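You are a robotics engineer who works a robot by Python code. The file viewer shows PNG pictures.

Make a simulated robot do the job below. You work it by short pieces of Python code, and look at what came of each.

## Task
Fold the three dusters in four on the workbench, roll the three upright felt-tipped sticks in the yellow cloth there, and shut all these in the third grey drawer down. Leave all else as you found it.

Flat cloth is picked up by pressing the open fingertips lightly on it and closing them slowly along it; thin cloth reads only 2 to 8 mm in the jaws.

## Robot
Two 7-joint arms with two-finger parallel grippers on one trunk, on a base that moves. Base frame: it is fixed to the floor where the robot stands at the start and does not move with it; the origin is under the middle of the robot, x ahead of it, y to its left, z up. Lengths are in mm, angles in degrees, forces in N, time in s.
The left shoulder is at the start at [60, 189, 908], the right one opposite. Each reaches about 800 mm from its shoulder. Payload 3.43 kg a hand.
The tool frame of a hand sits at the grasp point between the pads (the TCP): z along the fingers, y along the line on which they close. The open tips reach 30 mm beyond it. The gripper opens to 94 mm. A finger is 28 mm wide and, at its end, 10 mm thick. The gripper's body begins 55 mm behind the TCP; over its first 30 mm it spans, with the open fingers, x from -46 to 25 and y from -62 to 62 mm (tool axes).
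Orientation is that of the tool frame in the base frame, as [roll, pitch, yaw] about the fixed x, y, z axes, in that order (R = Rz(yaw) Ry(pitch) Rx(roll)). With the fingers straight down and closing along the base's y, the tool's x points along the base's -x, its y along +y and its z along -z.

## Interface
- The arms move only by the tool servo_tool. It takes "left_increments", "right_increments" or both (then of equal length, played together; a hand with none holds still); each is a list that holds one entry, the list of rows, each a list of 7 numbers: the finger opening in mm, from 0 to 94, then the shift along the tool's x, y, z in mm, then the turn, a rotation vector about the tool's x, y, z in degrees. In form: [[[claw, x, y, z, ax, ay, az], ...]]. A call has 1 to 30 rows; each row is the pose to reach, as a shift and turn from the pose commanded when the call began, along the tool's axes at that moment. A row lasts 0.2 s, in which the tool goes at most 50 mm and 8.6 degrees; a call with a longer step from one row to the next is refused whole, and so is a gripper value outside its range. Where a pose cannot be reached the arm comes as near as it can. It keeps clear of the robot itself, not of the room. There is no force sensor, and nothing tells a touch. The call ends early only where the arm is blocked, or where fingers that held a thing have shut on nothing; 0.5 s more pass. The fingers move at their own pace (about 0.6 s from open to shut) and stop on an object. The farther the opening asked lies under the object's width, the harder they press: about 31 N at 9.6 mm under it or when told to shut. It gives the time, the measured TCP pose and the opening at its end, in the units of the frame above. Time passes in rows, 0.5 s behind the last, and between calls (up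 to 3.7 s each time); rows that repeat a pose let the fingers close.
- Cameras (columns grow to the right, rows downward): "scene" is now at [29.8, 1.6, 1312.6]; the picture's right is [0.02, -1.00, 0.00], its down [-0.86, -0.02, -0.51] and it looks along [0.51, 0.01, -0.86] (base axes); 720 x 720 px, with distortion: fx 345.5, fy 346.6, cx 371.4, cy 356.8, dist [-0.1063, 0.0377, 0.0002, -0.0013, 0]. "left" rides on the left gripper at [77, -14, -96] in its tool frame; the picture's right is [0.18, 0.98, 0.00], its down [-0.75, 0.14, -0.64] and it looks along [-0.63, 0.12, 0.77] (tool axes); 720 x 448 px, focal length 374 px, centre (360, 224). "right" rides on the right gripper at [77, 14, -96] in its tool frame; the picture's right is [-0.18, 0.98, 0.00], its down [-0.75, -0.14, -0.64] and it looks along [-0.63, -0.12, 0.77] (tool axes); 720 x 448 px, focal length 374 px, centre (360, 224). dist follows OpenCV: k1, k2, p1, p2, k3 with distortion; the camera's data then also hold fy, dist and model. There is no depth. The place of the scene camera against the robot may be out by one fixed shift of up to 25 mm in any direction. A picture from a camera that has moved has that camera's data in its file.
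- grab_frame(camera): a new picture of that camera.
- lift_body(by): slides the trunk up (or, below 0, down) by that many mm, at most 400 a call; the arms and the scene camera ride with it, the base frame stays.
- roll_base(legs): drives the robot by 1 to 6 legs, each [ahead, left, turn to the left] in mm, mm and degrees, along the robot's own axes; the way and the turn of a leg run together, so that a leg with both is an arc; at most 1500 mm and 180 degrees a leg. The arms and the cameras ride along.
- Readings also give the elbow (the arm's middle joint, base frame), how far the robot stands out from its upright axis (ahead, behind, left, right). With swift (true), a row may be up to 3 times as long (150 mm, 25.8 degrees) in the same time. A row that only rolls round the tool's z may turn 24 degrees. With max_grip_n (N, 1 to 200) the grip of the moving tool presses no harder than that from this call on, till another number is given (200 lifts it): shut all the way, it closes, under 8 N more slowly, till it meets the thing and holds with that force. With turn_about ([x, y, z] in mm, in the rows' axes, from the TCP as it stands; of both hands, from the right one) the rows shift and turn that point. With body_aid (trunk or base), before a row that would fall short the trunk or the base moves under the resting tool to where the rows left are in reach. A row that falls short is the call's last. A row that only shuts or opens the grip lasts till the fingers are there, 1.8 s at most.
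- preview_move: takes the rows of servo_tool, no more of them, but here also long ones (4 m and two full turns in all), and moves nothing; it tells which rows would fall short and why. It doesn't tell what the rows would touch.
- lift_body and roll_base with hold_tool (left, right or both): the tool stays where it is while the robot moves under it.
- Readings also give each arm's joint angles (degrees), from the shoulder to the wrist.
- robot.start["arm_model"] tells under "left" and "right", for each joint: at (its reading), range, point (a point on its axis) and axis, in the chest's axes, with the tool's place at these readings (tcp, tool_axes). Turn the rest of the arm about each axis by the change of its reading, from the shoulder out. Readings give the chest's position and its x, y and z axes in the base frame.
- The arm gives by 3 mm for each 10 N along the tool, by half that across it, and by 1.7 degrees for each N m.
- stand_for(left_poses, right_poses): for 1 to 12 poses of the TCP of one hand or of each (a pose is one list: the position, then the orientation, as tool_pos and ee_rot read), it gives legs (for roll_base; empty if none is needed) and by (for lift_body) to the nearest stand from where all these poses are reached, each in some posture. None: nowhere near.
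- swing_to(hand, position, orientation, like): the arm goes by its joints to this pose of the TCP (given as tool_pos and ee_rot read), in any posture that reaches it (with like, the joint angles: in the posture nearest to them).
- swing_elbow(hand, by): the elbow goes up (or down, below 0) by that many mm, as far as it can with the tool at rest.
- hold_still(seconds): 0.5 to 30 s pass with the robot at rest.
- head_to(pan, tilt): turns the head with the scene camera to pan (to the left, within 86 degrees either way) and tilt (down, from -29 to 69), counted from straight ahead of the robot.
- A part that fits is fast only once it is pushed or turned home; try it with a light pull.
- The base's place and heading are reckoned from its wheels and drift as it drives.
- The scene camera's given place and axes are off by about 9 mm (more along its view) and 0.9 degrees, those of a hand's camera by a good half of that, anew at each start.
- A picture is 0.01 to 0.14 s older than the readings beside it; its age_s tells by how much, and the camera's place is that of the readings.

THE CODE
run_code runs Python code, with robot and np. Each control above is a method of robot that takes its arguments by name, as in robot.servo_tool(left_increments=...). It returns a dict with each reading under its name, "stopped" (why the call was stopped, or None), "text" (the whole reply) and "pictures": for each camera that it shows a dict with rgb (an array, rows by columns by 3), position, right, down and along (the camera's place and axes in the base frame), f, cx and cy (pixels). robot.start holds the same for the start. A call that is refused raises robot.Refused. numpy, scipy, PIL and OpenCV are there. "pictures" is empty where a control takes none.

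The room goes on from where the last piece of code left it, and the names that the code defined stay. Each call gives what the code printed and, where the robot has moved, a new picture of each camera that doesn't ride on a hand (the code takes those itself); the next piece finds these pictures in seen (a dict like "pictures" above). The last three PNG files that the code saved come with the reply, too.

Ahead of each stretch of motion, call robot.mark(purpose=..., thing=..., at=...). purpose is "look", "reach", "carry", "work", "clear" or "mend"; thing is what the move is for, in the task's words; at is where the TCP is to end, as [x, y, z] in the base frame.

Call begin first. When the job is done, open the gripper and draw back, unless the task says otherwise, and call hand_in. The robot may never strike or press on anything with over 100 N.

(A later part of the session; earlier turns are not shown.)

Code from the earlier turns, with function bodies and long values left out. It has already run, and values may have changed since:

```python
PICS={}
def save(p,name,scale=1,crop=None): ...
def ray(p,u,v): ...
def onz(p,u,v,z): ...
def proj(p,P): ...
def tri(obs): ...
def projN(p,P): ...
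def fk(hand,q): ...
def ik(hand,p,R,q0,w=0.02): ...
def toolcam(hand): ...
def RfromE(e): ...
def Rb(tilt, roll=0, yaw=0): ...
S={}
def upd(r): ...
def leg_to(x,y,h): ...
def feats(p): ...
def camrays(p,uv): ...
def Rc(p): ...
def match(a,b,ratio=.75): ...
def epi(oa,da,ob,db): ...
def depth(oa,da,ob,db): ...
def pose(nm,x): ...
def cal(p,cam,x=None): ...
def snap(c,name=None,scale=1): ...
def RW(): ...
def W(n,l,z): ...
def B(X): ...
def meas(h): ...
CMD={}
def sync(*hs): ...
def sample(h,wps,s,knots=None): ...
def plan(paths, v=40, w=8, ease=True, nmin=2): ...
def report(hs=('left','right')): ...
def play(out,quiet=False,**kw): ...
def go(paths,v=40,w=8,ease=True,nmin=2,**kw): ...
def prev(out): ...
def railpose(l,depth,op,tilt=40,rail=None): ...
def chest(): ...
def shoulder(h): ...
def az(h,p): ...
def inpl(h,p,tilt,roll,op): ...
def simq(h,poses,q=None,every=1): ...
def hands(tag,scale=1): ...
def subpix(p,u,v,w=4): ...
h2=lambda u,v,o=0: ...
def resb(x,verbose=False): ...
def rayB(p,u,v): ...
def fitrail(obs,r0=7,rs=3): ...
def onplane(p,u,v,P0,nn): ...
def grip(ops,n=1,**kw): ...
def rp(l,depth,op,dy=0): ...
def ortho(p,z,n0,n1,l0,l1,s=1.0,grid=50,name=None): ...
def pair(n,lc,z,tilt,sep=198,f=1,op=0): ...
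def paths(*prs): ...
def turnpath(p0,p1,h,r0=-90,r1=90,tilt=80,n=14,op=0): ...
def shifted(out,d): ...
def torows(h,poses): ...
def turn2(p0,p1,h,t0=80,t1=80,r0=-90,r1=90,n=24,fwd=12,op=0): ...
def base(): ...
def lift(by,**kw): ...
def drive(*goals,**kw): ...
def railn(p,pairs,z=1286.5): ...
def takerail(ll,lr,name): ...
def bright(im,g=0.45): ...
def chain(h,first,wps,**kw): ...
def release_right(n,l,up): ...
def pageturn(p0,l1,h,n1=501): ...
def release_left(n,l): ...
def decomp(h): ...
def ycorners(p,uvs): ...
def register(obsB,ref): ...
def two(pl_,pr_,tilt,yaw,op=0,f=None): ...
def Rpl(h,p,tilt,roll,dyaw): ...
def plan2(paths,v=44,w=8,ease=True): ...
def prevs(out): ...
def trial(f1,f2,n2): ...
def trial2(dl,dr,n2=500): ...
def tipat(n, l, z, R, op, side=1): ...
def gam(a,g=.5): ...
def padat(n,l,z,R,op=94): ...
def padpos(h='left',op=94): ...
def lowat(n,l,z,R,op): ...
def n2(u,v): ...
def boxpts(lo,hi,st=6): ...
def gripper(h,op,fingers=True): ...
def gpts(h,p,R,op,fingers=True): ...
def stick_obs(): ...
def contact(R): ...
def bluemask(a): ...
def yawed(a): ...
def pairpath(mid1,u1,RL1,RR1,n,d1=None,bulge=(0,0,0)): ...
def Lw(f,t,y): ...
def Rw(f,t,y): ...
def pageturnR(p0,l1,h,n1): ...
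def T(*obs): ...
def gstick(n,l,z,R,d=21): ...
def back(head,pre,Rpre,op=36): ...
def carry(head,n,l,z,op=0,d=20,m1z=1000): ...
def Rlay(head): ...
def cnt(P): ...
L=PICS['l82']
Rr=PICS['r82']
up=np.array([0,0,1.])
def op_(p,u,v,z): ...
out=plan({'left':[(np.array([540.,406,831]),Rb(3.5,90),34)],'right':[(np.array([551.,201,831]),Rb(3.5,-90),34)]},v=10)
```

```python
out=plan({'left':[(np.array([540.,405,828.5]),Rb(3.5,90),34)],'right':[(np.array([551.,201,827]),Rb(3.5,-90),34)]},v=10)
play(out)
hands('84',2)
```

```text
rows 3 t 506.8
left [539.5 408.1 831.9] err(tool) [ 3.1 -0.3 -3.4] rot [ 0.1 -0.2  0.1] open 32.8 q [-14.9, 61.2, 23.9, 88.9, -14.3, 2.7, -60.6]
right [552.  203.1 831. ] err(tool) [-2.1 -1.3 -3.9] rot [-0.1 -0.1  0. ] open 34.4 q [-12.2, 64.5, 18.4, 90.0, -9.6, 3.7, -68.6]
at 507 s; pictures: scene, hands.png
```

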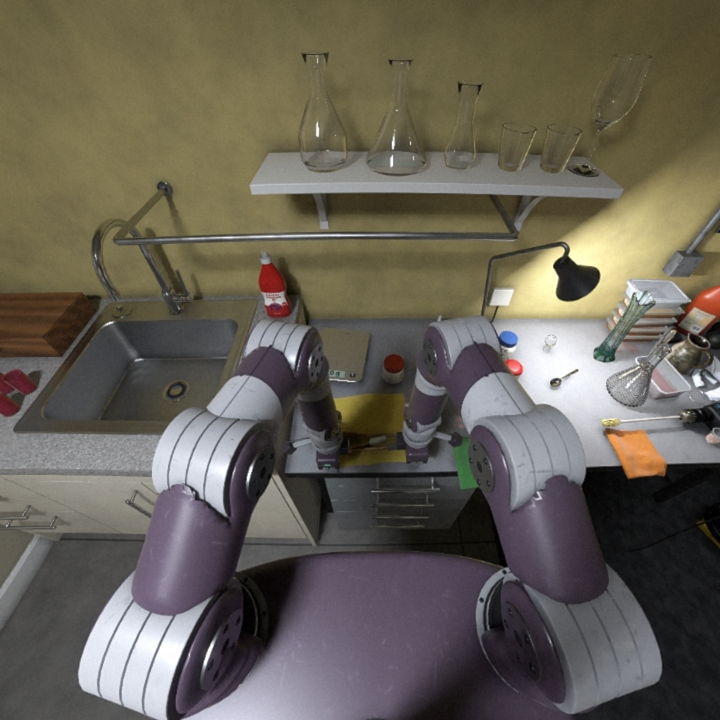

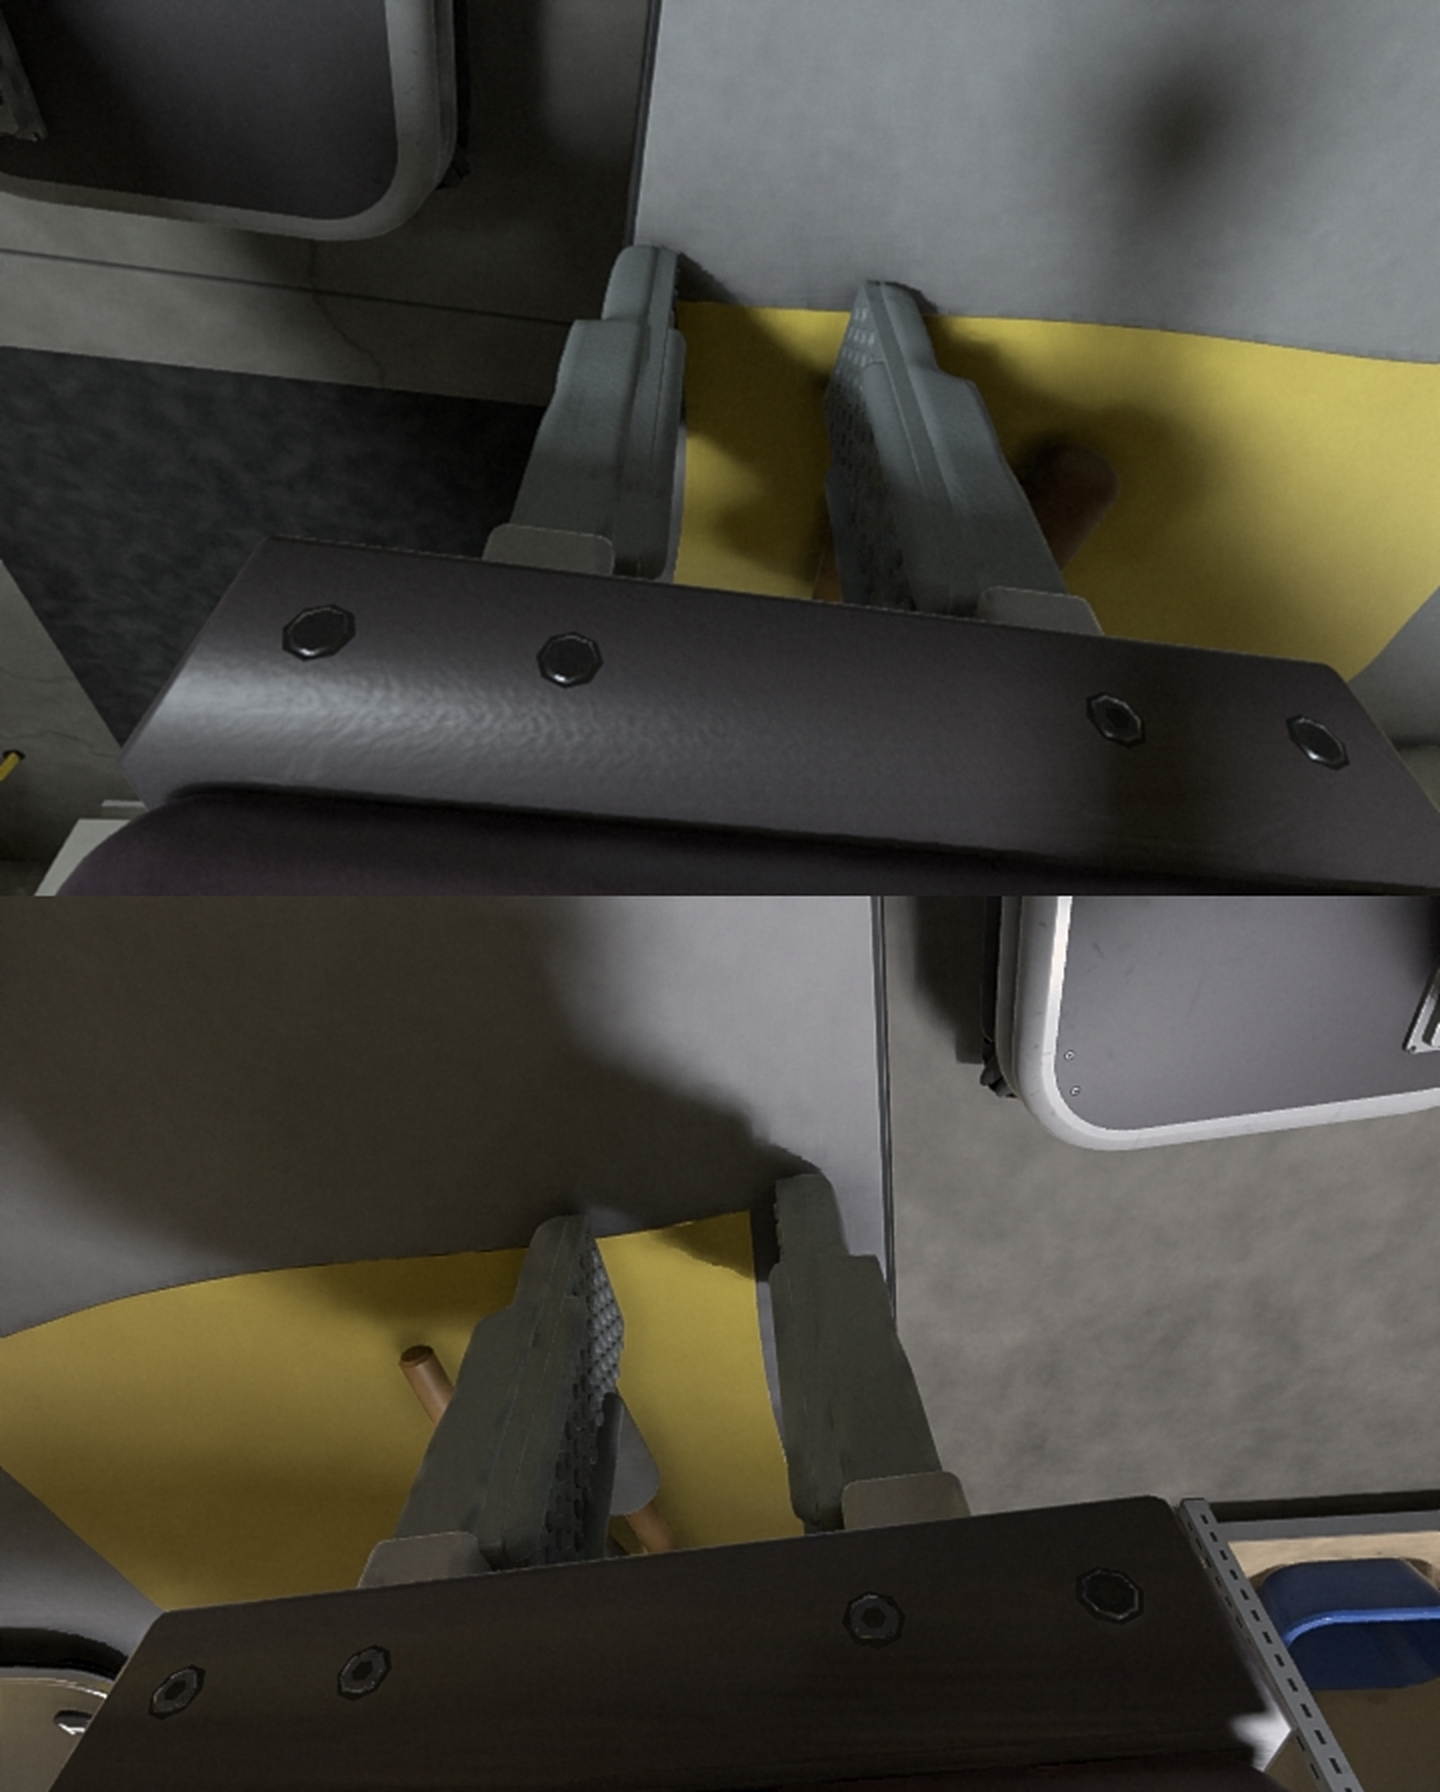

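```python
robot.mark(purpose='work',thing='pinch the near corners of the yellow cloth',at=W(540,405,829).tolist())
rows=[[o,0,0,-0.5*min(1,(i+1)/3),0,0,0] for i,o in enumerate([29,25,21,17,13,0,0])]
r=robot.servo_tool(left_increments=[rows],right_increments=[rows],max_grip_n=22)
print(r['text'][:900])
for h in CMD:
    CMD[h][0]=CMD[h][0]+CMD[h][1]@np.array([0,0,-0.5]); CMD[h][2]=0.
print(type(S), list(S.keys()) if isinstance(S,dict) else '')
```

```text
time: 514.3
left_tool_pos: [647.6, 206.5, 831.0]
left_ee_rot: [176.8, 0.1, 69.2]
left_opening: 0.0
left_joint angles: [-15.0, 61.3, 23.9, 88.7, -14.2, 3.0, -60.7]
left_elbow: [583.8, 248.0, 1302.1]
right_tool_pos: [587.7, 10.4, 830.6]
right_ee_rot: [-176.5, 0.1, -110.7]
right_opening: 0.0
right_joint angles: [-12.1, 64.3, 18.9, 89.9, -10.3, 3.5, -67.7]
right_elbow: [508.0, 25.0, 1301.0]
left joints allow a turn about the tool's z of: [240.0, -240.0]
right joints allow a turn about the tool's z of: [240.0, -140.0]
trunk travel left (down, up): [-819.0, 171.0]
robot x, y, heading: [217.8, 271.6, -20.9]
stands out: [480.0, 250.0, 270.0, 270.0]
chest position: [219.4, 268.2, 1246.9]
chest axes: [[0.9348, -0.3552, -0.0016], [0.3552, 0.9348, -0.0001], [0.0015, -0.0005, 1.0]]
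head pan, tilt: [-0.1, 48.0]
<class 'dict'> ['stopped', 'time', 'left_tool_pos', 'left_ee_rot', 'left_opening', 'left_joint angles', 'left_elbow', 'right_tool_pos', 'right_ee_rot', 'right_opening', 'right_joint angles', 'right_elbow', 'trunk travel left (down, up)', 'robot x, y, heading', 'stands out', 'chest position', 'chest axes', 'head pan, tilt', "left joints allow a turn about the tool's z of", "right joints allow a turn about the tool's z of", 'right hand out of reach, approached as far as the arm can']
at 515 s; pictures: scene
```

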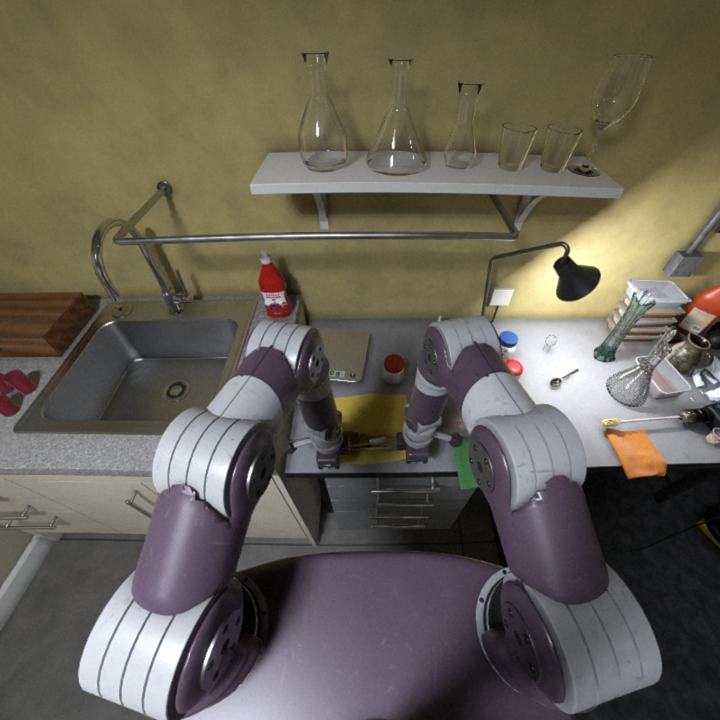

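```python
S.update({k:v for k,v in r.items() if k not in('text','pictures')})
report()
hands('85',2)
```

```text
left [539.5 407.6 831. ] err(tool) [ 2.6 -0.3 -2. ] rot [ 0.3 -0.1  0.3] open 0.0 q [-15.0, 61.3, 23.9, 88.7, -14.2, 3.0, -60.7]
right [552.1 202.9 830.6] err(tool) [-1.9 -1.3 -3. ] rot [ 0.  -0.1  0.2] open 0.0 q [-12.1, 64.3, 18.9, 89.9, -10.3, 3.5, -67.7]
at 515 s; pictures: hands.png
```

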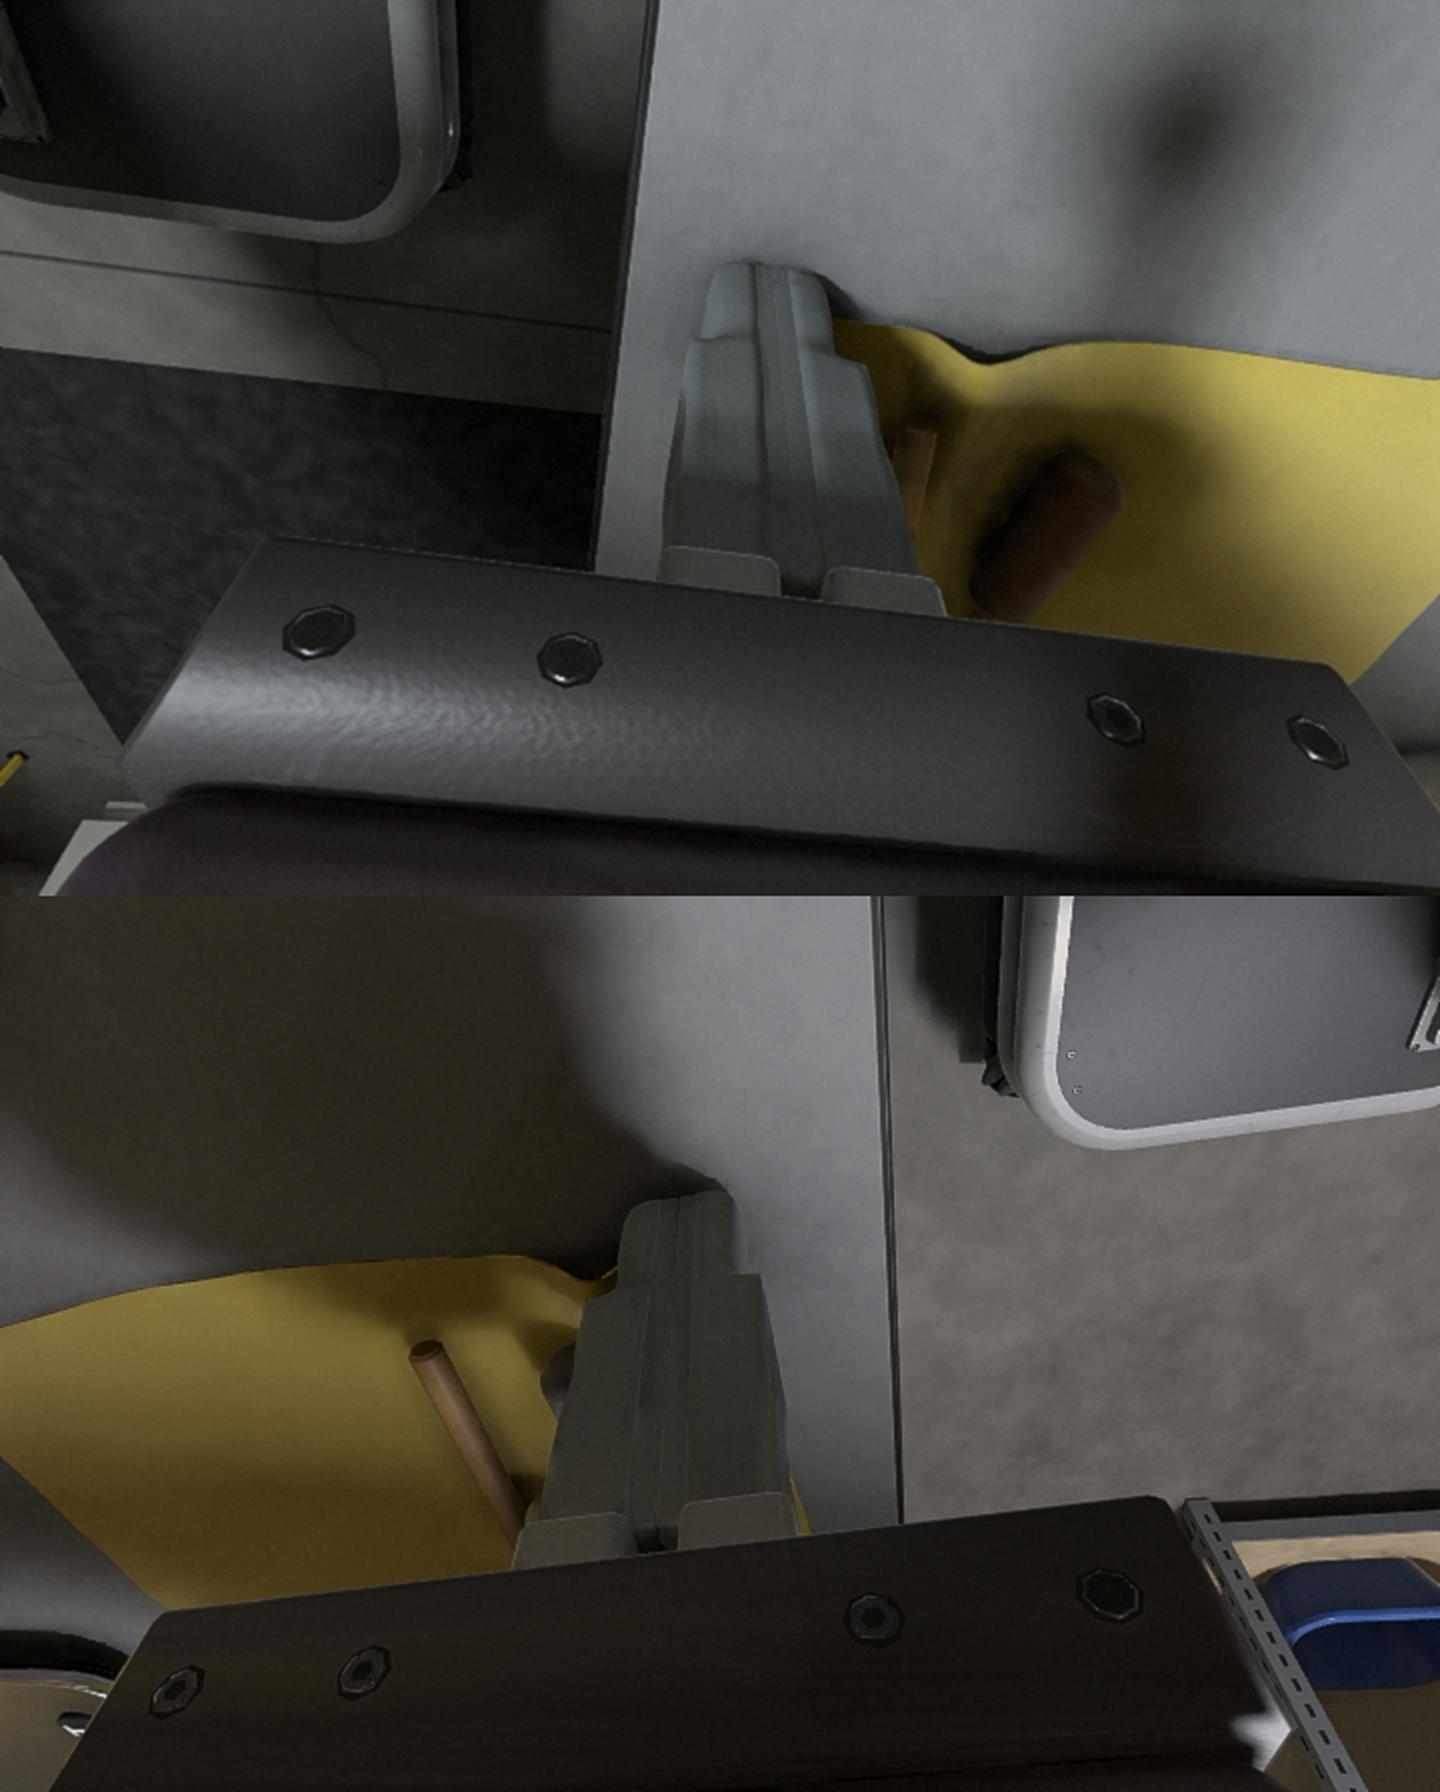

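```python
L=PICS['l85'];Rr=PICS['r85']
from PIL import Image
def crop2(items,name,g=0.6):
    ims=[]
    for p,(x0,y0,x1,y1),s in items:
        im=Image.fromarray(gam(p['rgb'],g)[y0:y1,x0:x1]).resize(((x1-x0)*s,(y1-y0)*s),Image.LANCZOS); ims.append(im)
    Wd=max(i.width for i in ims); H=sum(i.height for i in ims)
    o=Image.new('RGB',(Wd,H)); y=0
    for i in ims: o.paste(i,(0,y)); y+=i.height
    o.save(name)
crop2([(L,(330,110,630,330),4),(Rr,(130,130,430,350),4)],'c.png')
print('left side',[np.round(op_(L,u,v,805),1) for u,v in [(417,160),(460,165),(550,172),(700,188)]])
print('left apex',[np.round(op_(L,493,182,z),1) for z in (805,810,815)])
print('white end',np.round(op_(L,460,212,809),1), 'brown', np.round(op_(L,543,240,813),1))
print('right side',[np.round(op_(Rr,u,v,805),1) for u,v in [(260,180),(130,186)]])
print('right apex',[np.round(op_(Rr,295,191,z),1) for z in (805,810,815)])
print('brown end',np.round(op_(Rr,213,228,809),1),'grey',np.round(op_(Rr,272,240,813),1))
```

```text
left side [array([556. , 413.1, 805. ]), array([573.3, 413.4, 805. ]), array([610.5, 415.7, 805. ]), array([678.8, 417.8, 805. ])]
left apex [array([589.5, 407.7, 805. ]), array([586.6, 410.7, 810. ]), array([583.6, 413.7, 815. ])]
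white end [579.4 393.8 809. ] brown [619.1 386.9 813. ]
right side [array([587.6, 197.2, 805. ]), array([642.7, 191.5, 805. ])]
right apex [array([575.3, 204.6, 805. ]), array([573.3, 201.1, 810. ]), array([571.3, 197.7, 815. ])]
brown end [615.4 215.5 809. ] grey [589.8 222.5 813. ]
at 515 s; pictures: c.png
```

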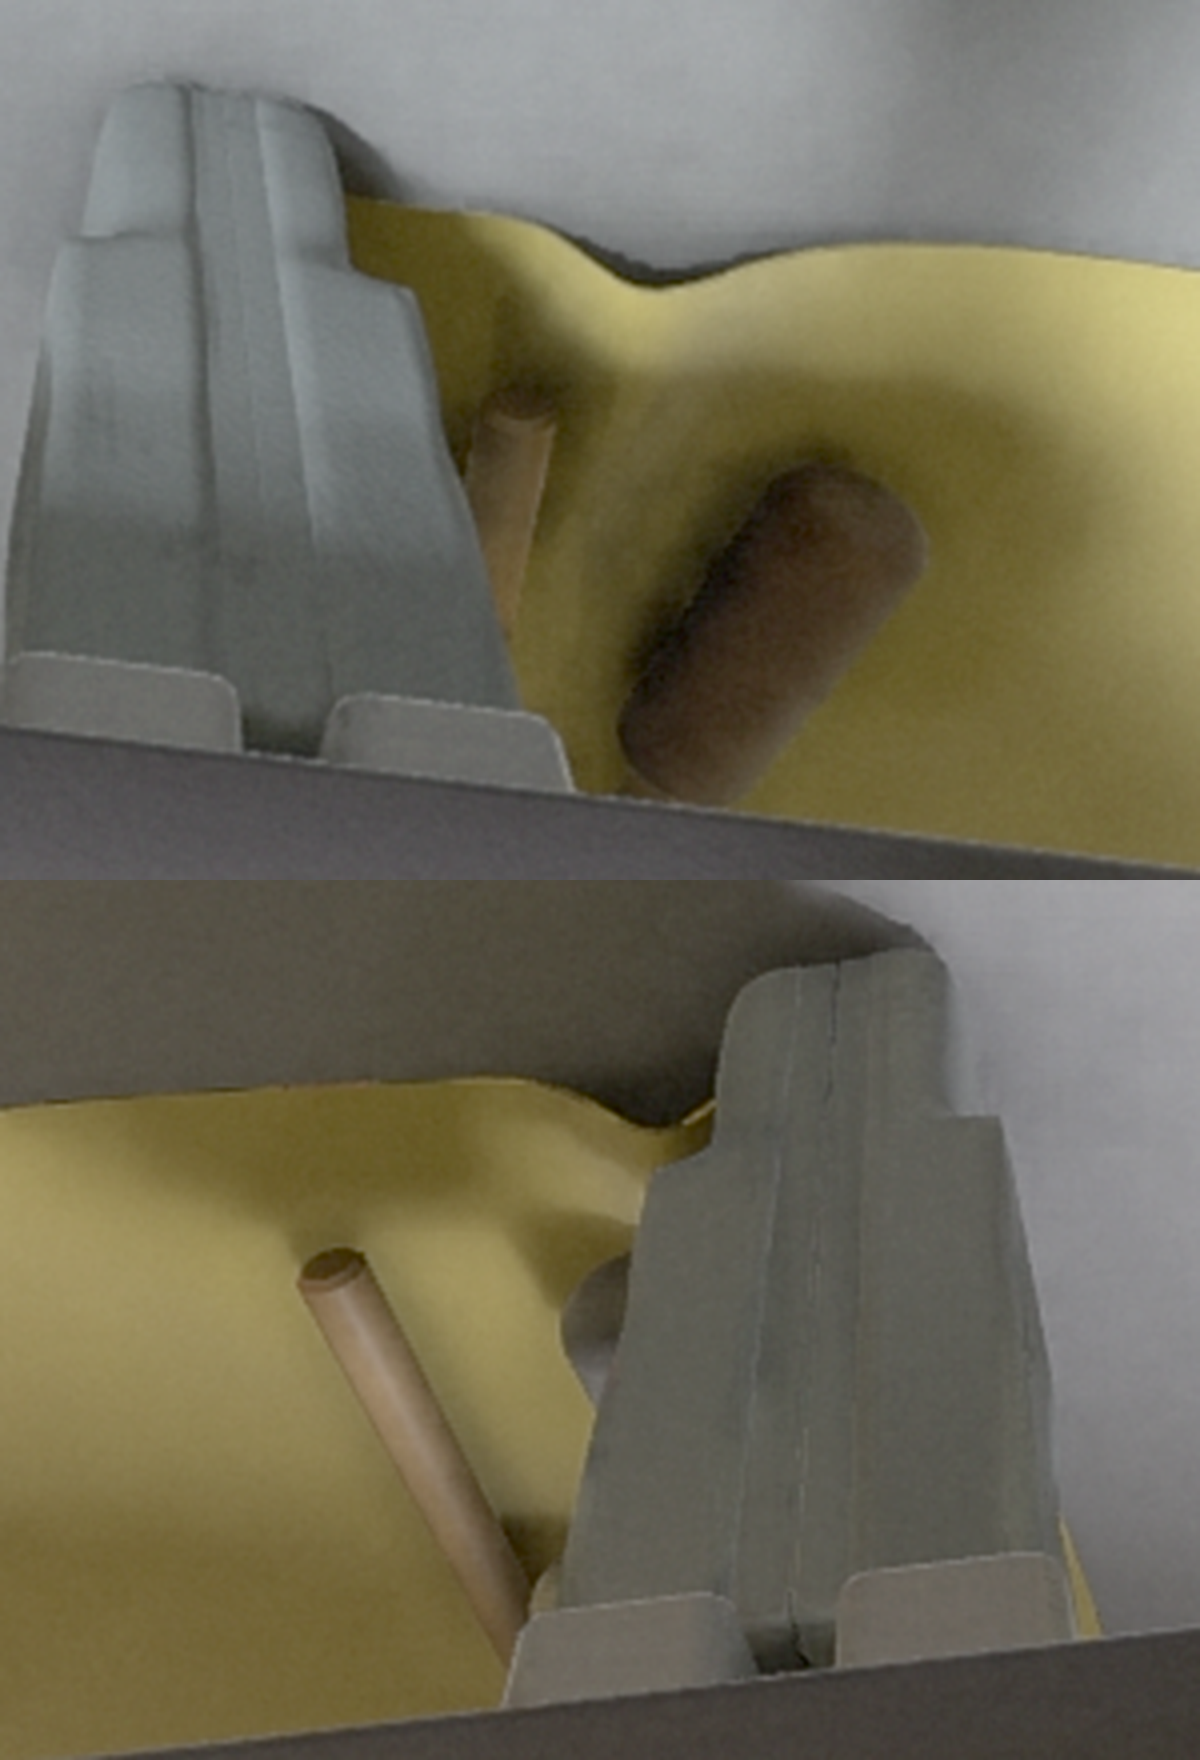

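```python
robot.mark(purpose='mend',thing='pinch the near corners of the yellow cloth again',at=W(549,407,843).tolist())
out=plan({'left':[(np.array([541.,406,838]),Rb(2.5,90),0),(np.array([549.,407,843]),Rb(0.5,90),48)],
          'right':[(np.array([552.,201,838]),Rb(2.5,-90),0),(np.array([561.,201,843]),Rb(0.5,-90),48)]},v=7,ease=False)
print(out['left'] if len(str(out['left']))<1500 else len(out['left']))
play(out,max_grip_n=22)
hands('86',2)
```

```text
[(array([540.4, 405.7, 835.4]), array([[ 0.,  1.,  0.],
       [ 1.,  0.,  0.],
       [ 0.,  0., -1.]]), np.float64(0.0)), (array([542.4, 406.3, 840. ]), array([[-0.,  1.,  0.],
       [ 1.,  0.,  0.],
       [-0.,  0., -1.]]), np.float64(15.602554031776775)), (array([549., 407., 843.]), array([[-0.,  1.,  0.],
       [ 1.,  0., -0.],
       [-0.,  0., -1.]]), np.float64(48.0))]
rows 3 t 515.7
left [548.7 409.7 843.9] err(tool) [ 2.7 -0.3 -0.9] rot [ 0.2 -0.1 -0.2] open 48.0 q [-13.9, 63.5, 16.2, 91.2, 0.0, 8.7, -75.6]
right [562.2 203.4 844.2] err(tool) [-2.4 -1.2 -1.2] rot [ 0.  -0.1  0.1] open 48.0 q [-11.6, 64.8, 14.7, 89.5, -0.2, 10.3, -78.4]
at 516 s; pictures: scene, hands.png
```

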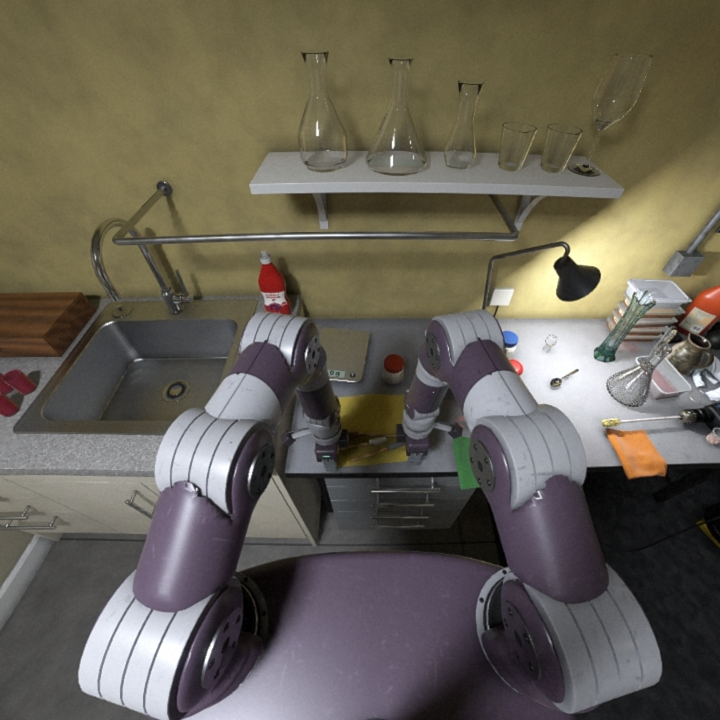

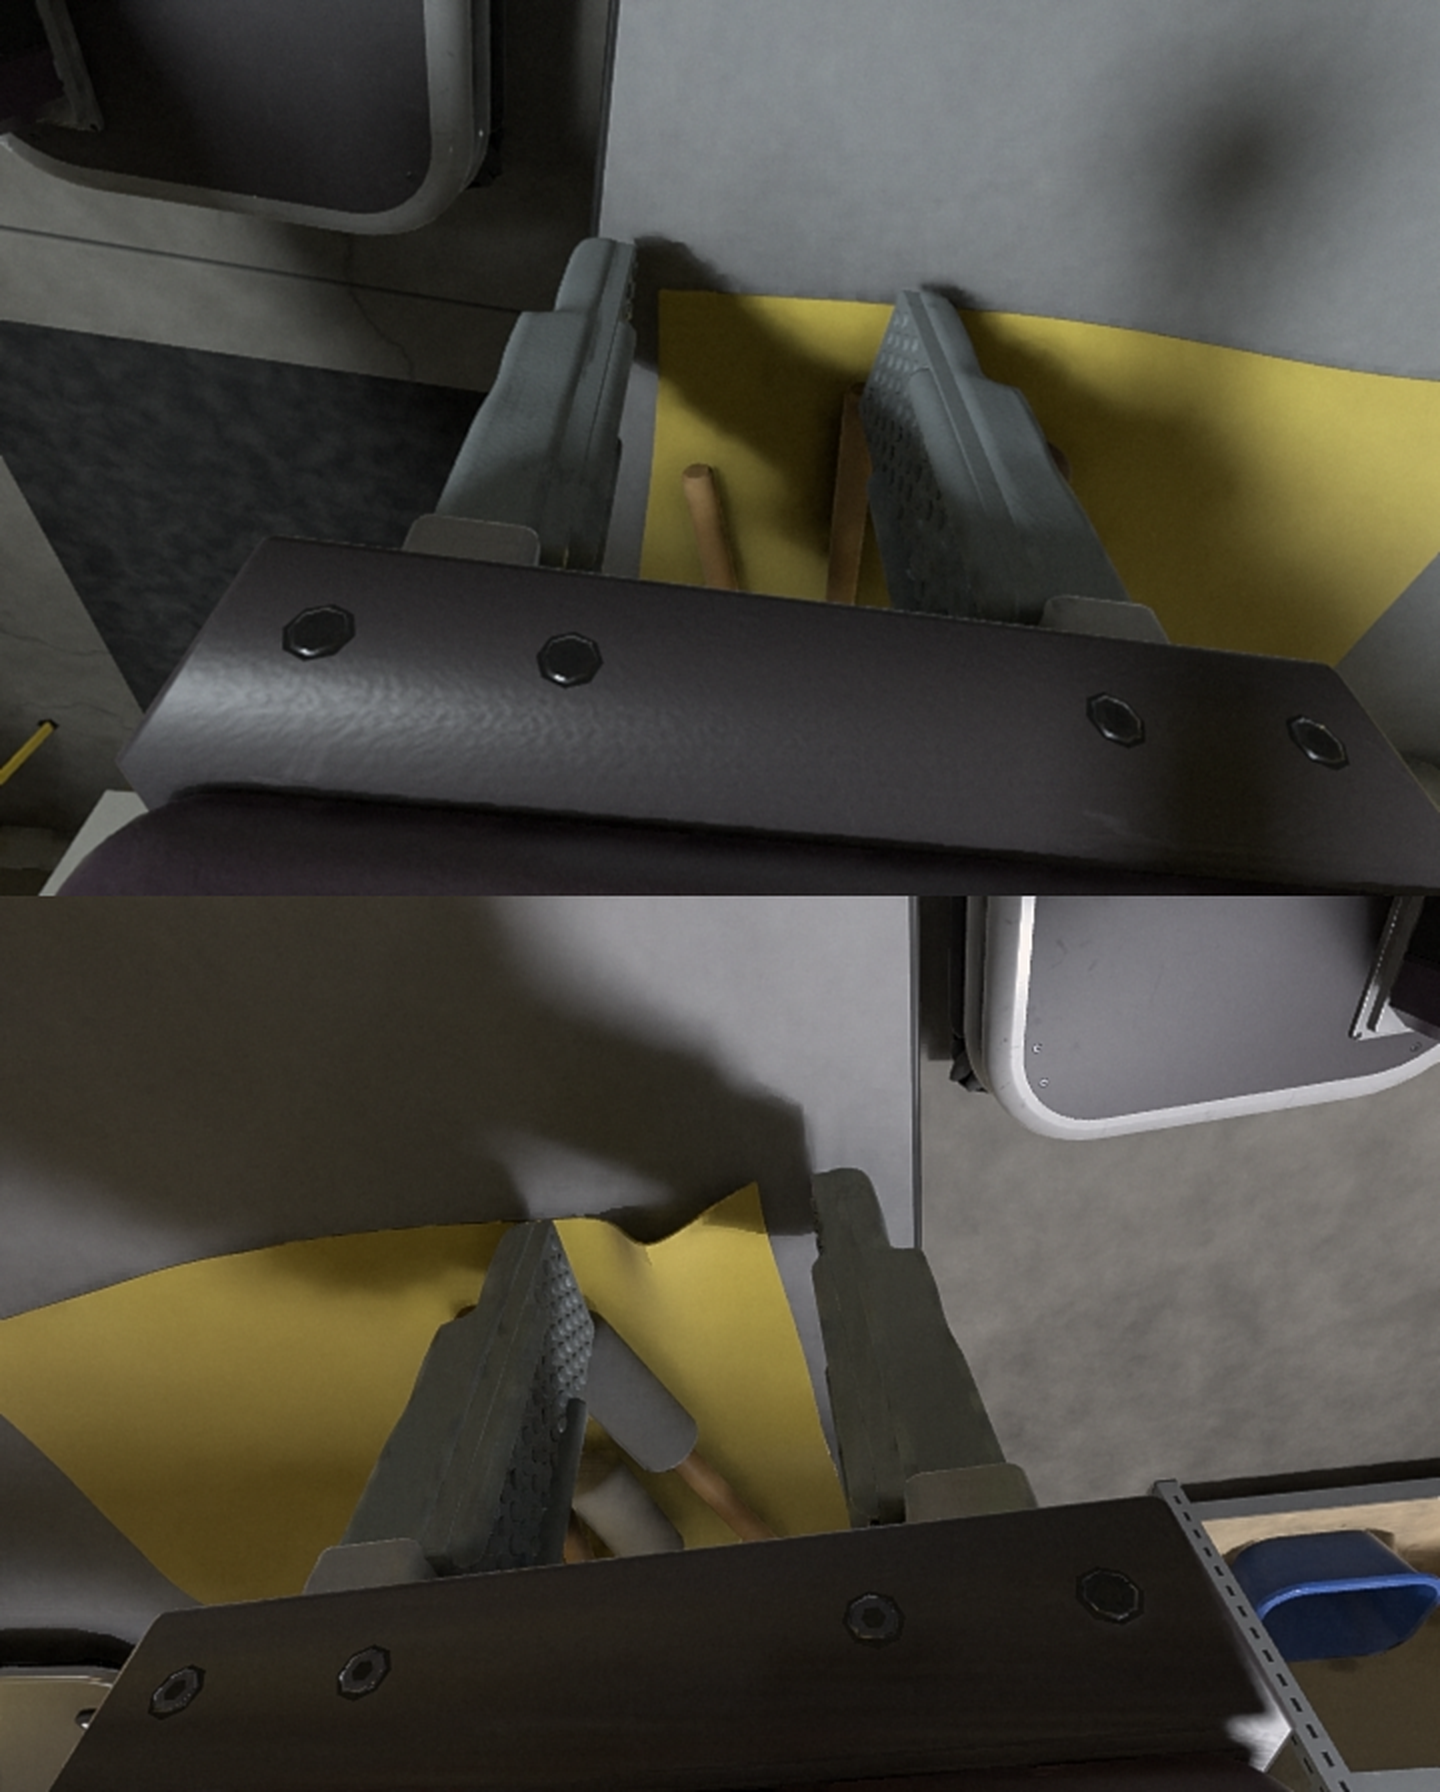

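```python
L=PICS['l86'];Rr=PICS['r86']
crop2([(L,(270,100,570,320),4),(Rr,(200,120,500,340),4)],'c.png')
print('left corner, edge',[np.round(op_(L,u,v,805),1) for u,v in [(330,145),(327,220),(321,285),(440,151),(550,162)]])
print('grey end',np.round(op_(L,349,236,809),1), np.round(op_(L,362,293,810),1))
print('white end',np.round(op_(L,428,195,809),1), np.round(op_(L,420,298,811),1))
print('right',[np.round(op_(Rr,u,v,805),1) for u,v in [(378,143),(395,220),(412,280),(300,161),(200,166)]])
print('apex',[np.round(op_(Rr,324,174,z),1) for z in (810,815)])
print('grey head',np.round(op_(Rr,292,217,813),1),np.round(op_(Rr,338,280,813),1),'white',np.round(op_(Rr,300,296,813),1))
```

```text
left corner, edge [array([530., 409., 805.]), array([533.7, 369.2, 805. ]), array([536.3, 321.7, 805. ]), array([575. , 414.7, 805. ]), array([622. , 418.2, 805. ])]
grey end [545.3 364.6 809. ] [559.  325.3 810. ]
white end [575.4 395.  809. ] [590.9 328.4 811. ]
right [array([548. , 196.8, 805. ]), array([546.5, 238.8, 805. ]), array([542.8, 283.8, 805. ]), array([581.5, 199. , 805. ]), array([623.9, 193.3, 805. ])]
apex [array([572.1, 204. , 810. ]), array([570.9, 200.9, 815. ])]
grey head [591.  221.5 813. ] [580.5 267.  813. ] white [603.8 275.9 813. ]
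at 516 s; pictures: c.png
```

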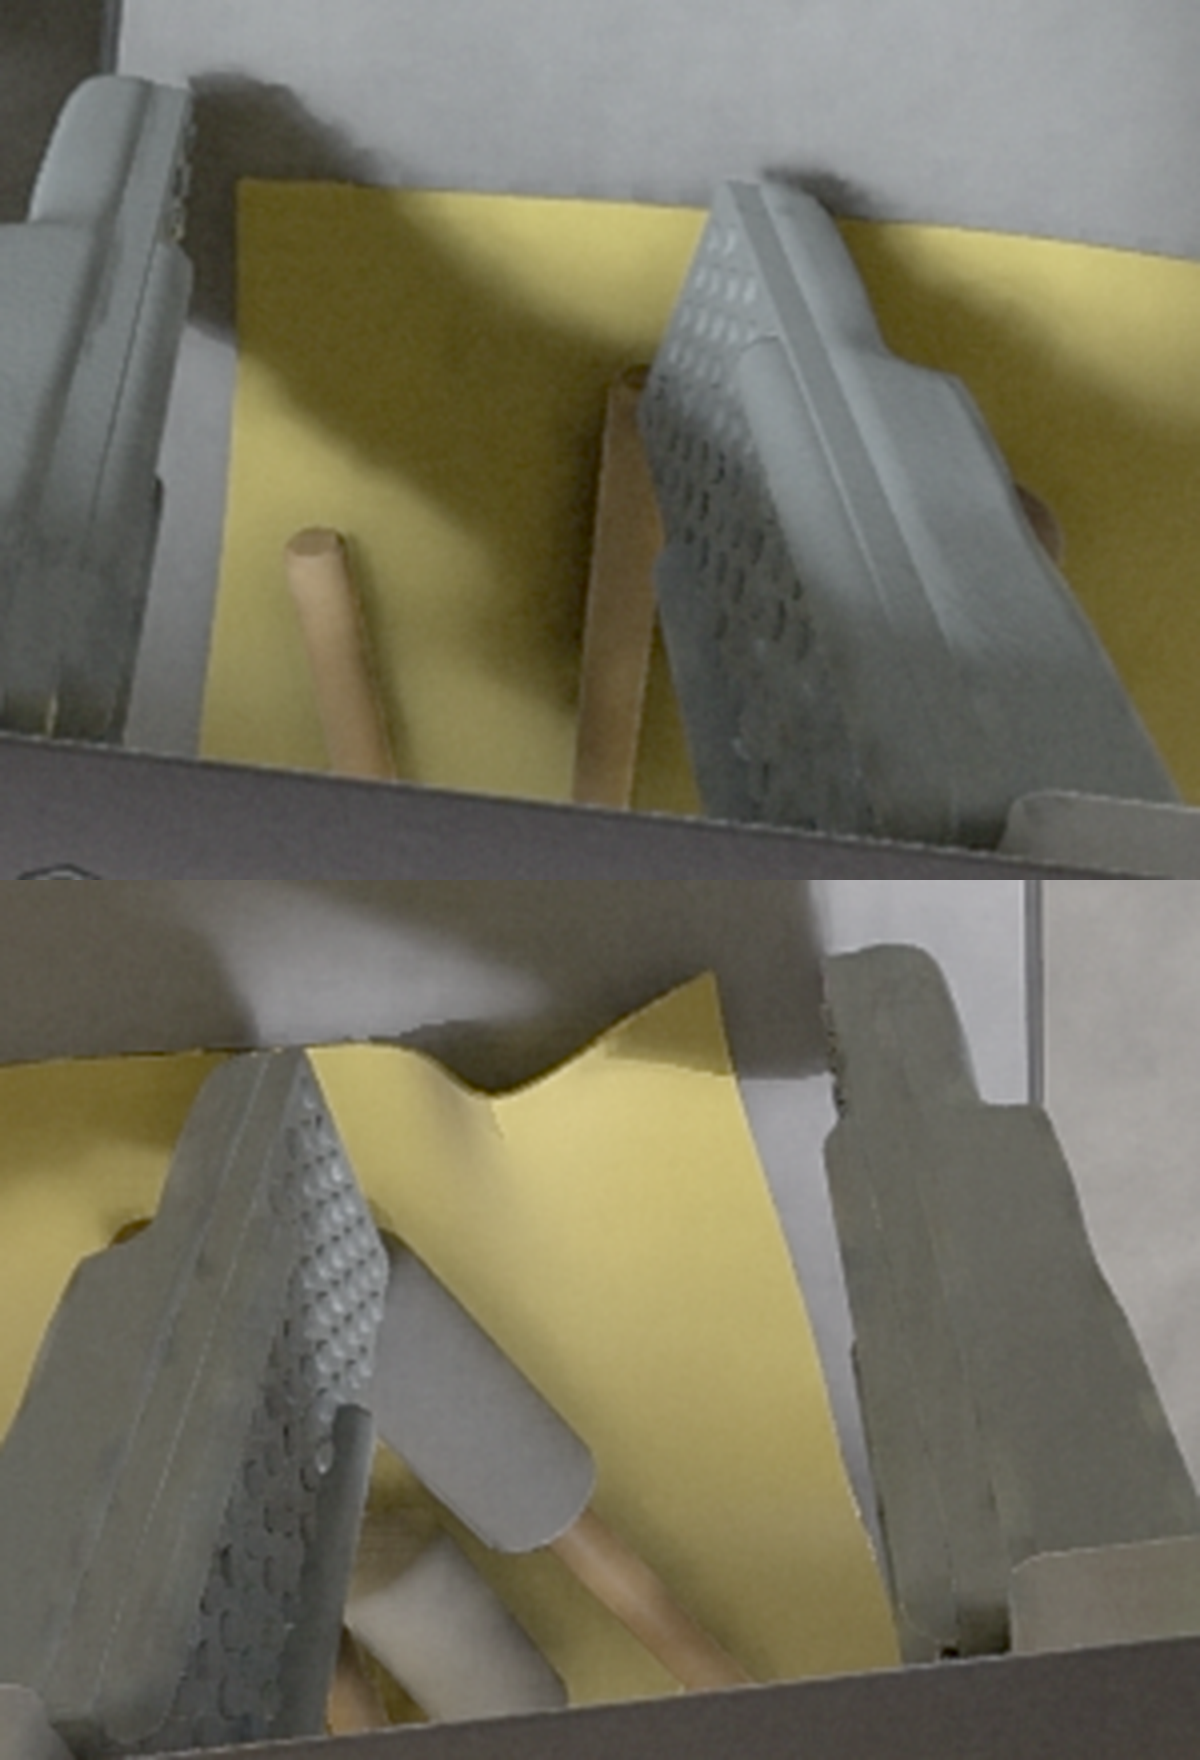

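```python
o1=plan({'left':[(np.array([535.,392,848]),Rb(-2.5,90),48),(np.array([505.,366,846]),Rb(-6,90),48),(np.array([504.,365,836.5]),Rb(-6,90),48)]},v=16)
prevs(o1)
import inspect
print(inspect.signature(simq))
print(len(o1['left']))
try:
    print(np.round(simq('left',o1['left']),0))
except Exception as e: print('ERR',e)
```

```text
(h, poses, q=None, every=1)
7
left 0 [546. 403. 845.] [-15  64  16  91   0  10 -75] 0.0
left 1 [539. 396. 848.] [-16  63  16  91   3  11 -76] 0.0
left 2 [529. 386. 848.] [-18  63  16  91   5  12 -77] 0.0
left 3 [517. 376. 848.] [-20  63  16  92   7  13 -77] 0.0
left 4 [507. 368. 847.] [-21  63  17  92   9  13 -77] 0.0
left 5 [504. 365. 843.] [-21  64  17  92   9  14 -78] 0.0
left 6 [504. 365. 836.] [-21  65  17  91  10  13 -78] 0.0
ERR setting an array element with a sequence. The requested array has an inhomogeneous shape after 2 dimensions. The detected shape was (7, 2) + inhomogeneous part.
at 516 s; pictures: scene
```

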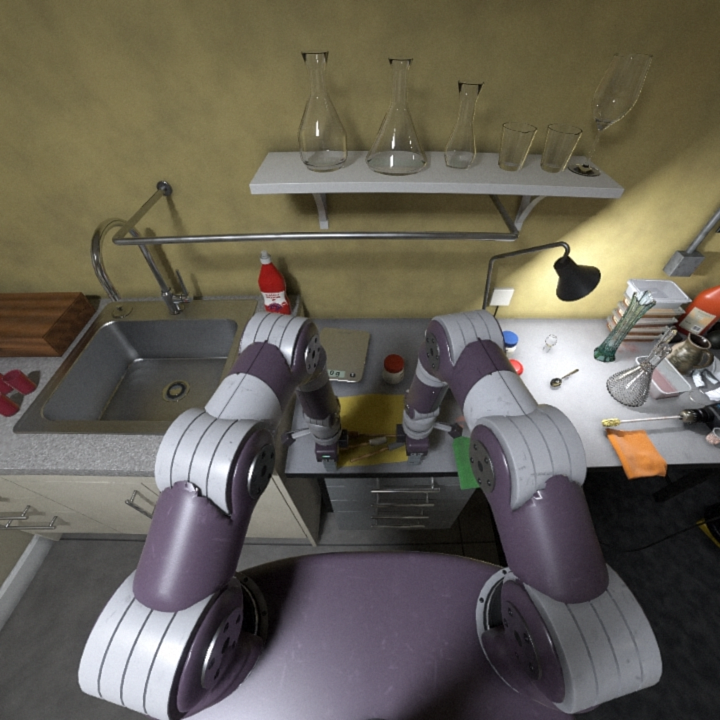

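```python
robot.mark(purpose='mend',thing='push the grey stick back beside the others on the yellow cloth',at=W(504,361,836.5).tolist())
o1=plan({'left':[(np.array([535.,392,848]),Rb(-2.5,90),48),(np.array([505.,362,846]),Rb(-6,90),48),(np.array([504.,361,836.5]),Rb(-6,90),48)],
         'right':[(np.array([565.,200,842]),Rb(0.5,-90),48),(np.array([565.,200,828.5]),Rb(0.5,-90),48)]},v=16)
play(o1)
hands('87',2)
```

```text
Traceback (most recent call last):
  File "code166", line 2, in <module>
    o1=plan({'left':[(np.array([535.,392,848]),Rb(-2.5,90),48),(np.array([505.,362,846]),Rb(-6,90),48),(np.array([504.,361,836.5]),Rb(-6,90),48)],
  File "code15", line 26, in plan
    t=np.maximum(np.maximum(d,a),.3); seg=t if seg is None else np.maximum(seg,t)
                                                                ~~~~~~~~~~^^^^^^^
ValueError: operands could not be broadcast together with shapes (3,) (2,)
at 516 s; pictures: none, as the robot has not moved
```

```python
A=lambda *a: np.array(a,float)
o1=plan({'left':[(A(535,392,848),Rb(-2.5,90),48),(A(505,362,846),Rb(-6,90),48),(A(504,361,836.5),Rb(-6,90),48)],
         'right':[(A(565,200,843),Rb(0.5,-90),48),(A(565,200,835),Rb(0.5,-90),48),(A(565,200,828.5),Rb(0.5,-90),48)]},v=16)
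play(o1)
hands('87',2)
```

```text
rows 7 t 517.5
left [503.  363.2 838.2] err(tool) [ 2.2 -1.2 -1.6] rot [0.  0.  0.2] open 48.0 q [-21.7, 63.9, 17.3, 91.4, 10.0, 13.1, -78.0]
right [565.8 202.3 830.5] err(tool) [-2.3 -0.8 -2. ] rot [ 0.2 -0.1  0.1] open 48.0 q [-11.4, 67.5, 14.5, 86.8, -0.2, 10.3, -78.6]
at 518 s; pictures: scene, hands.png
```

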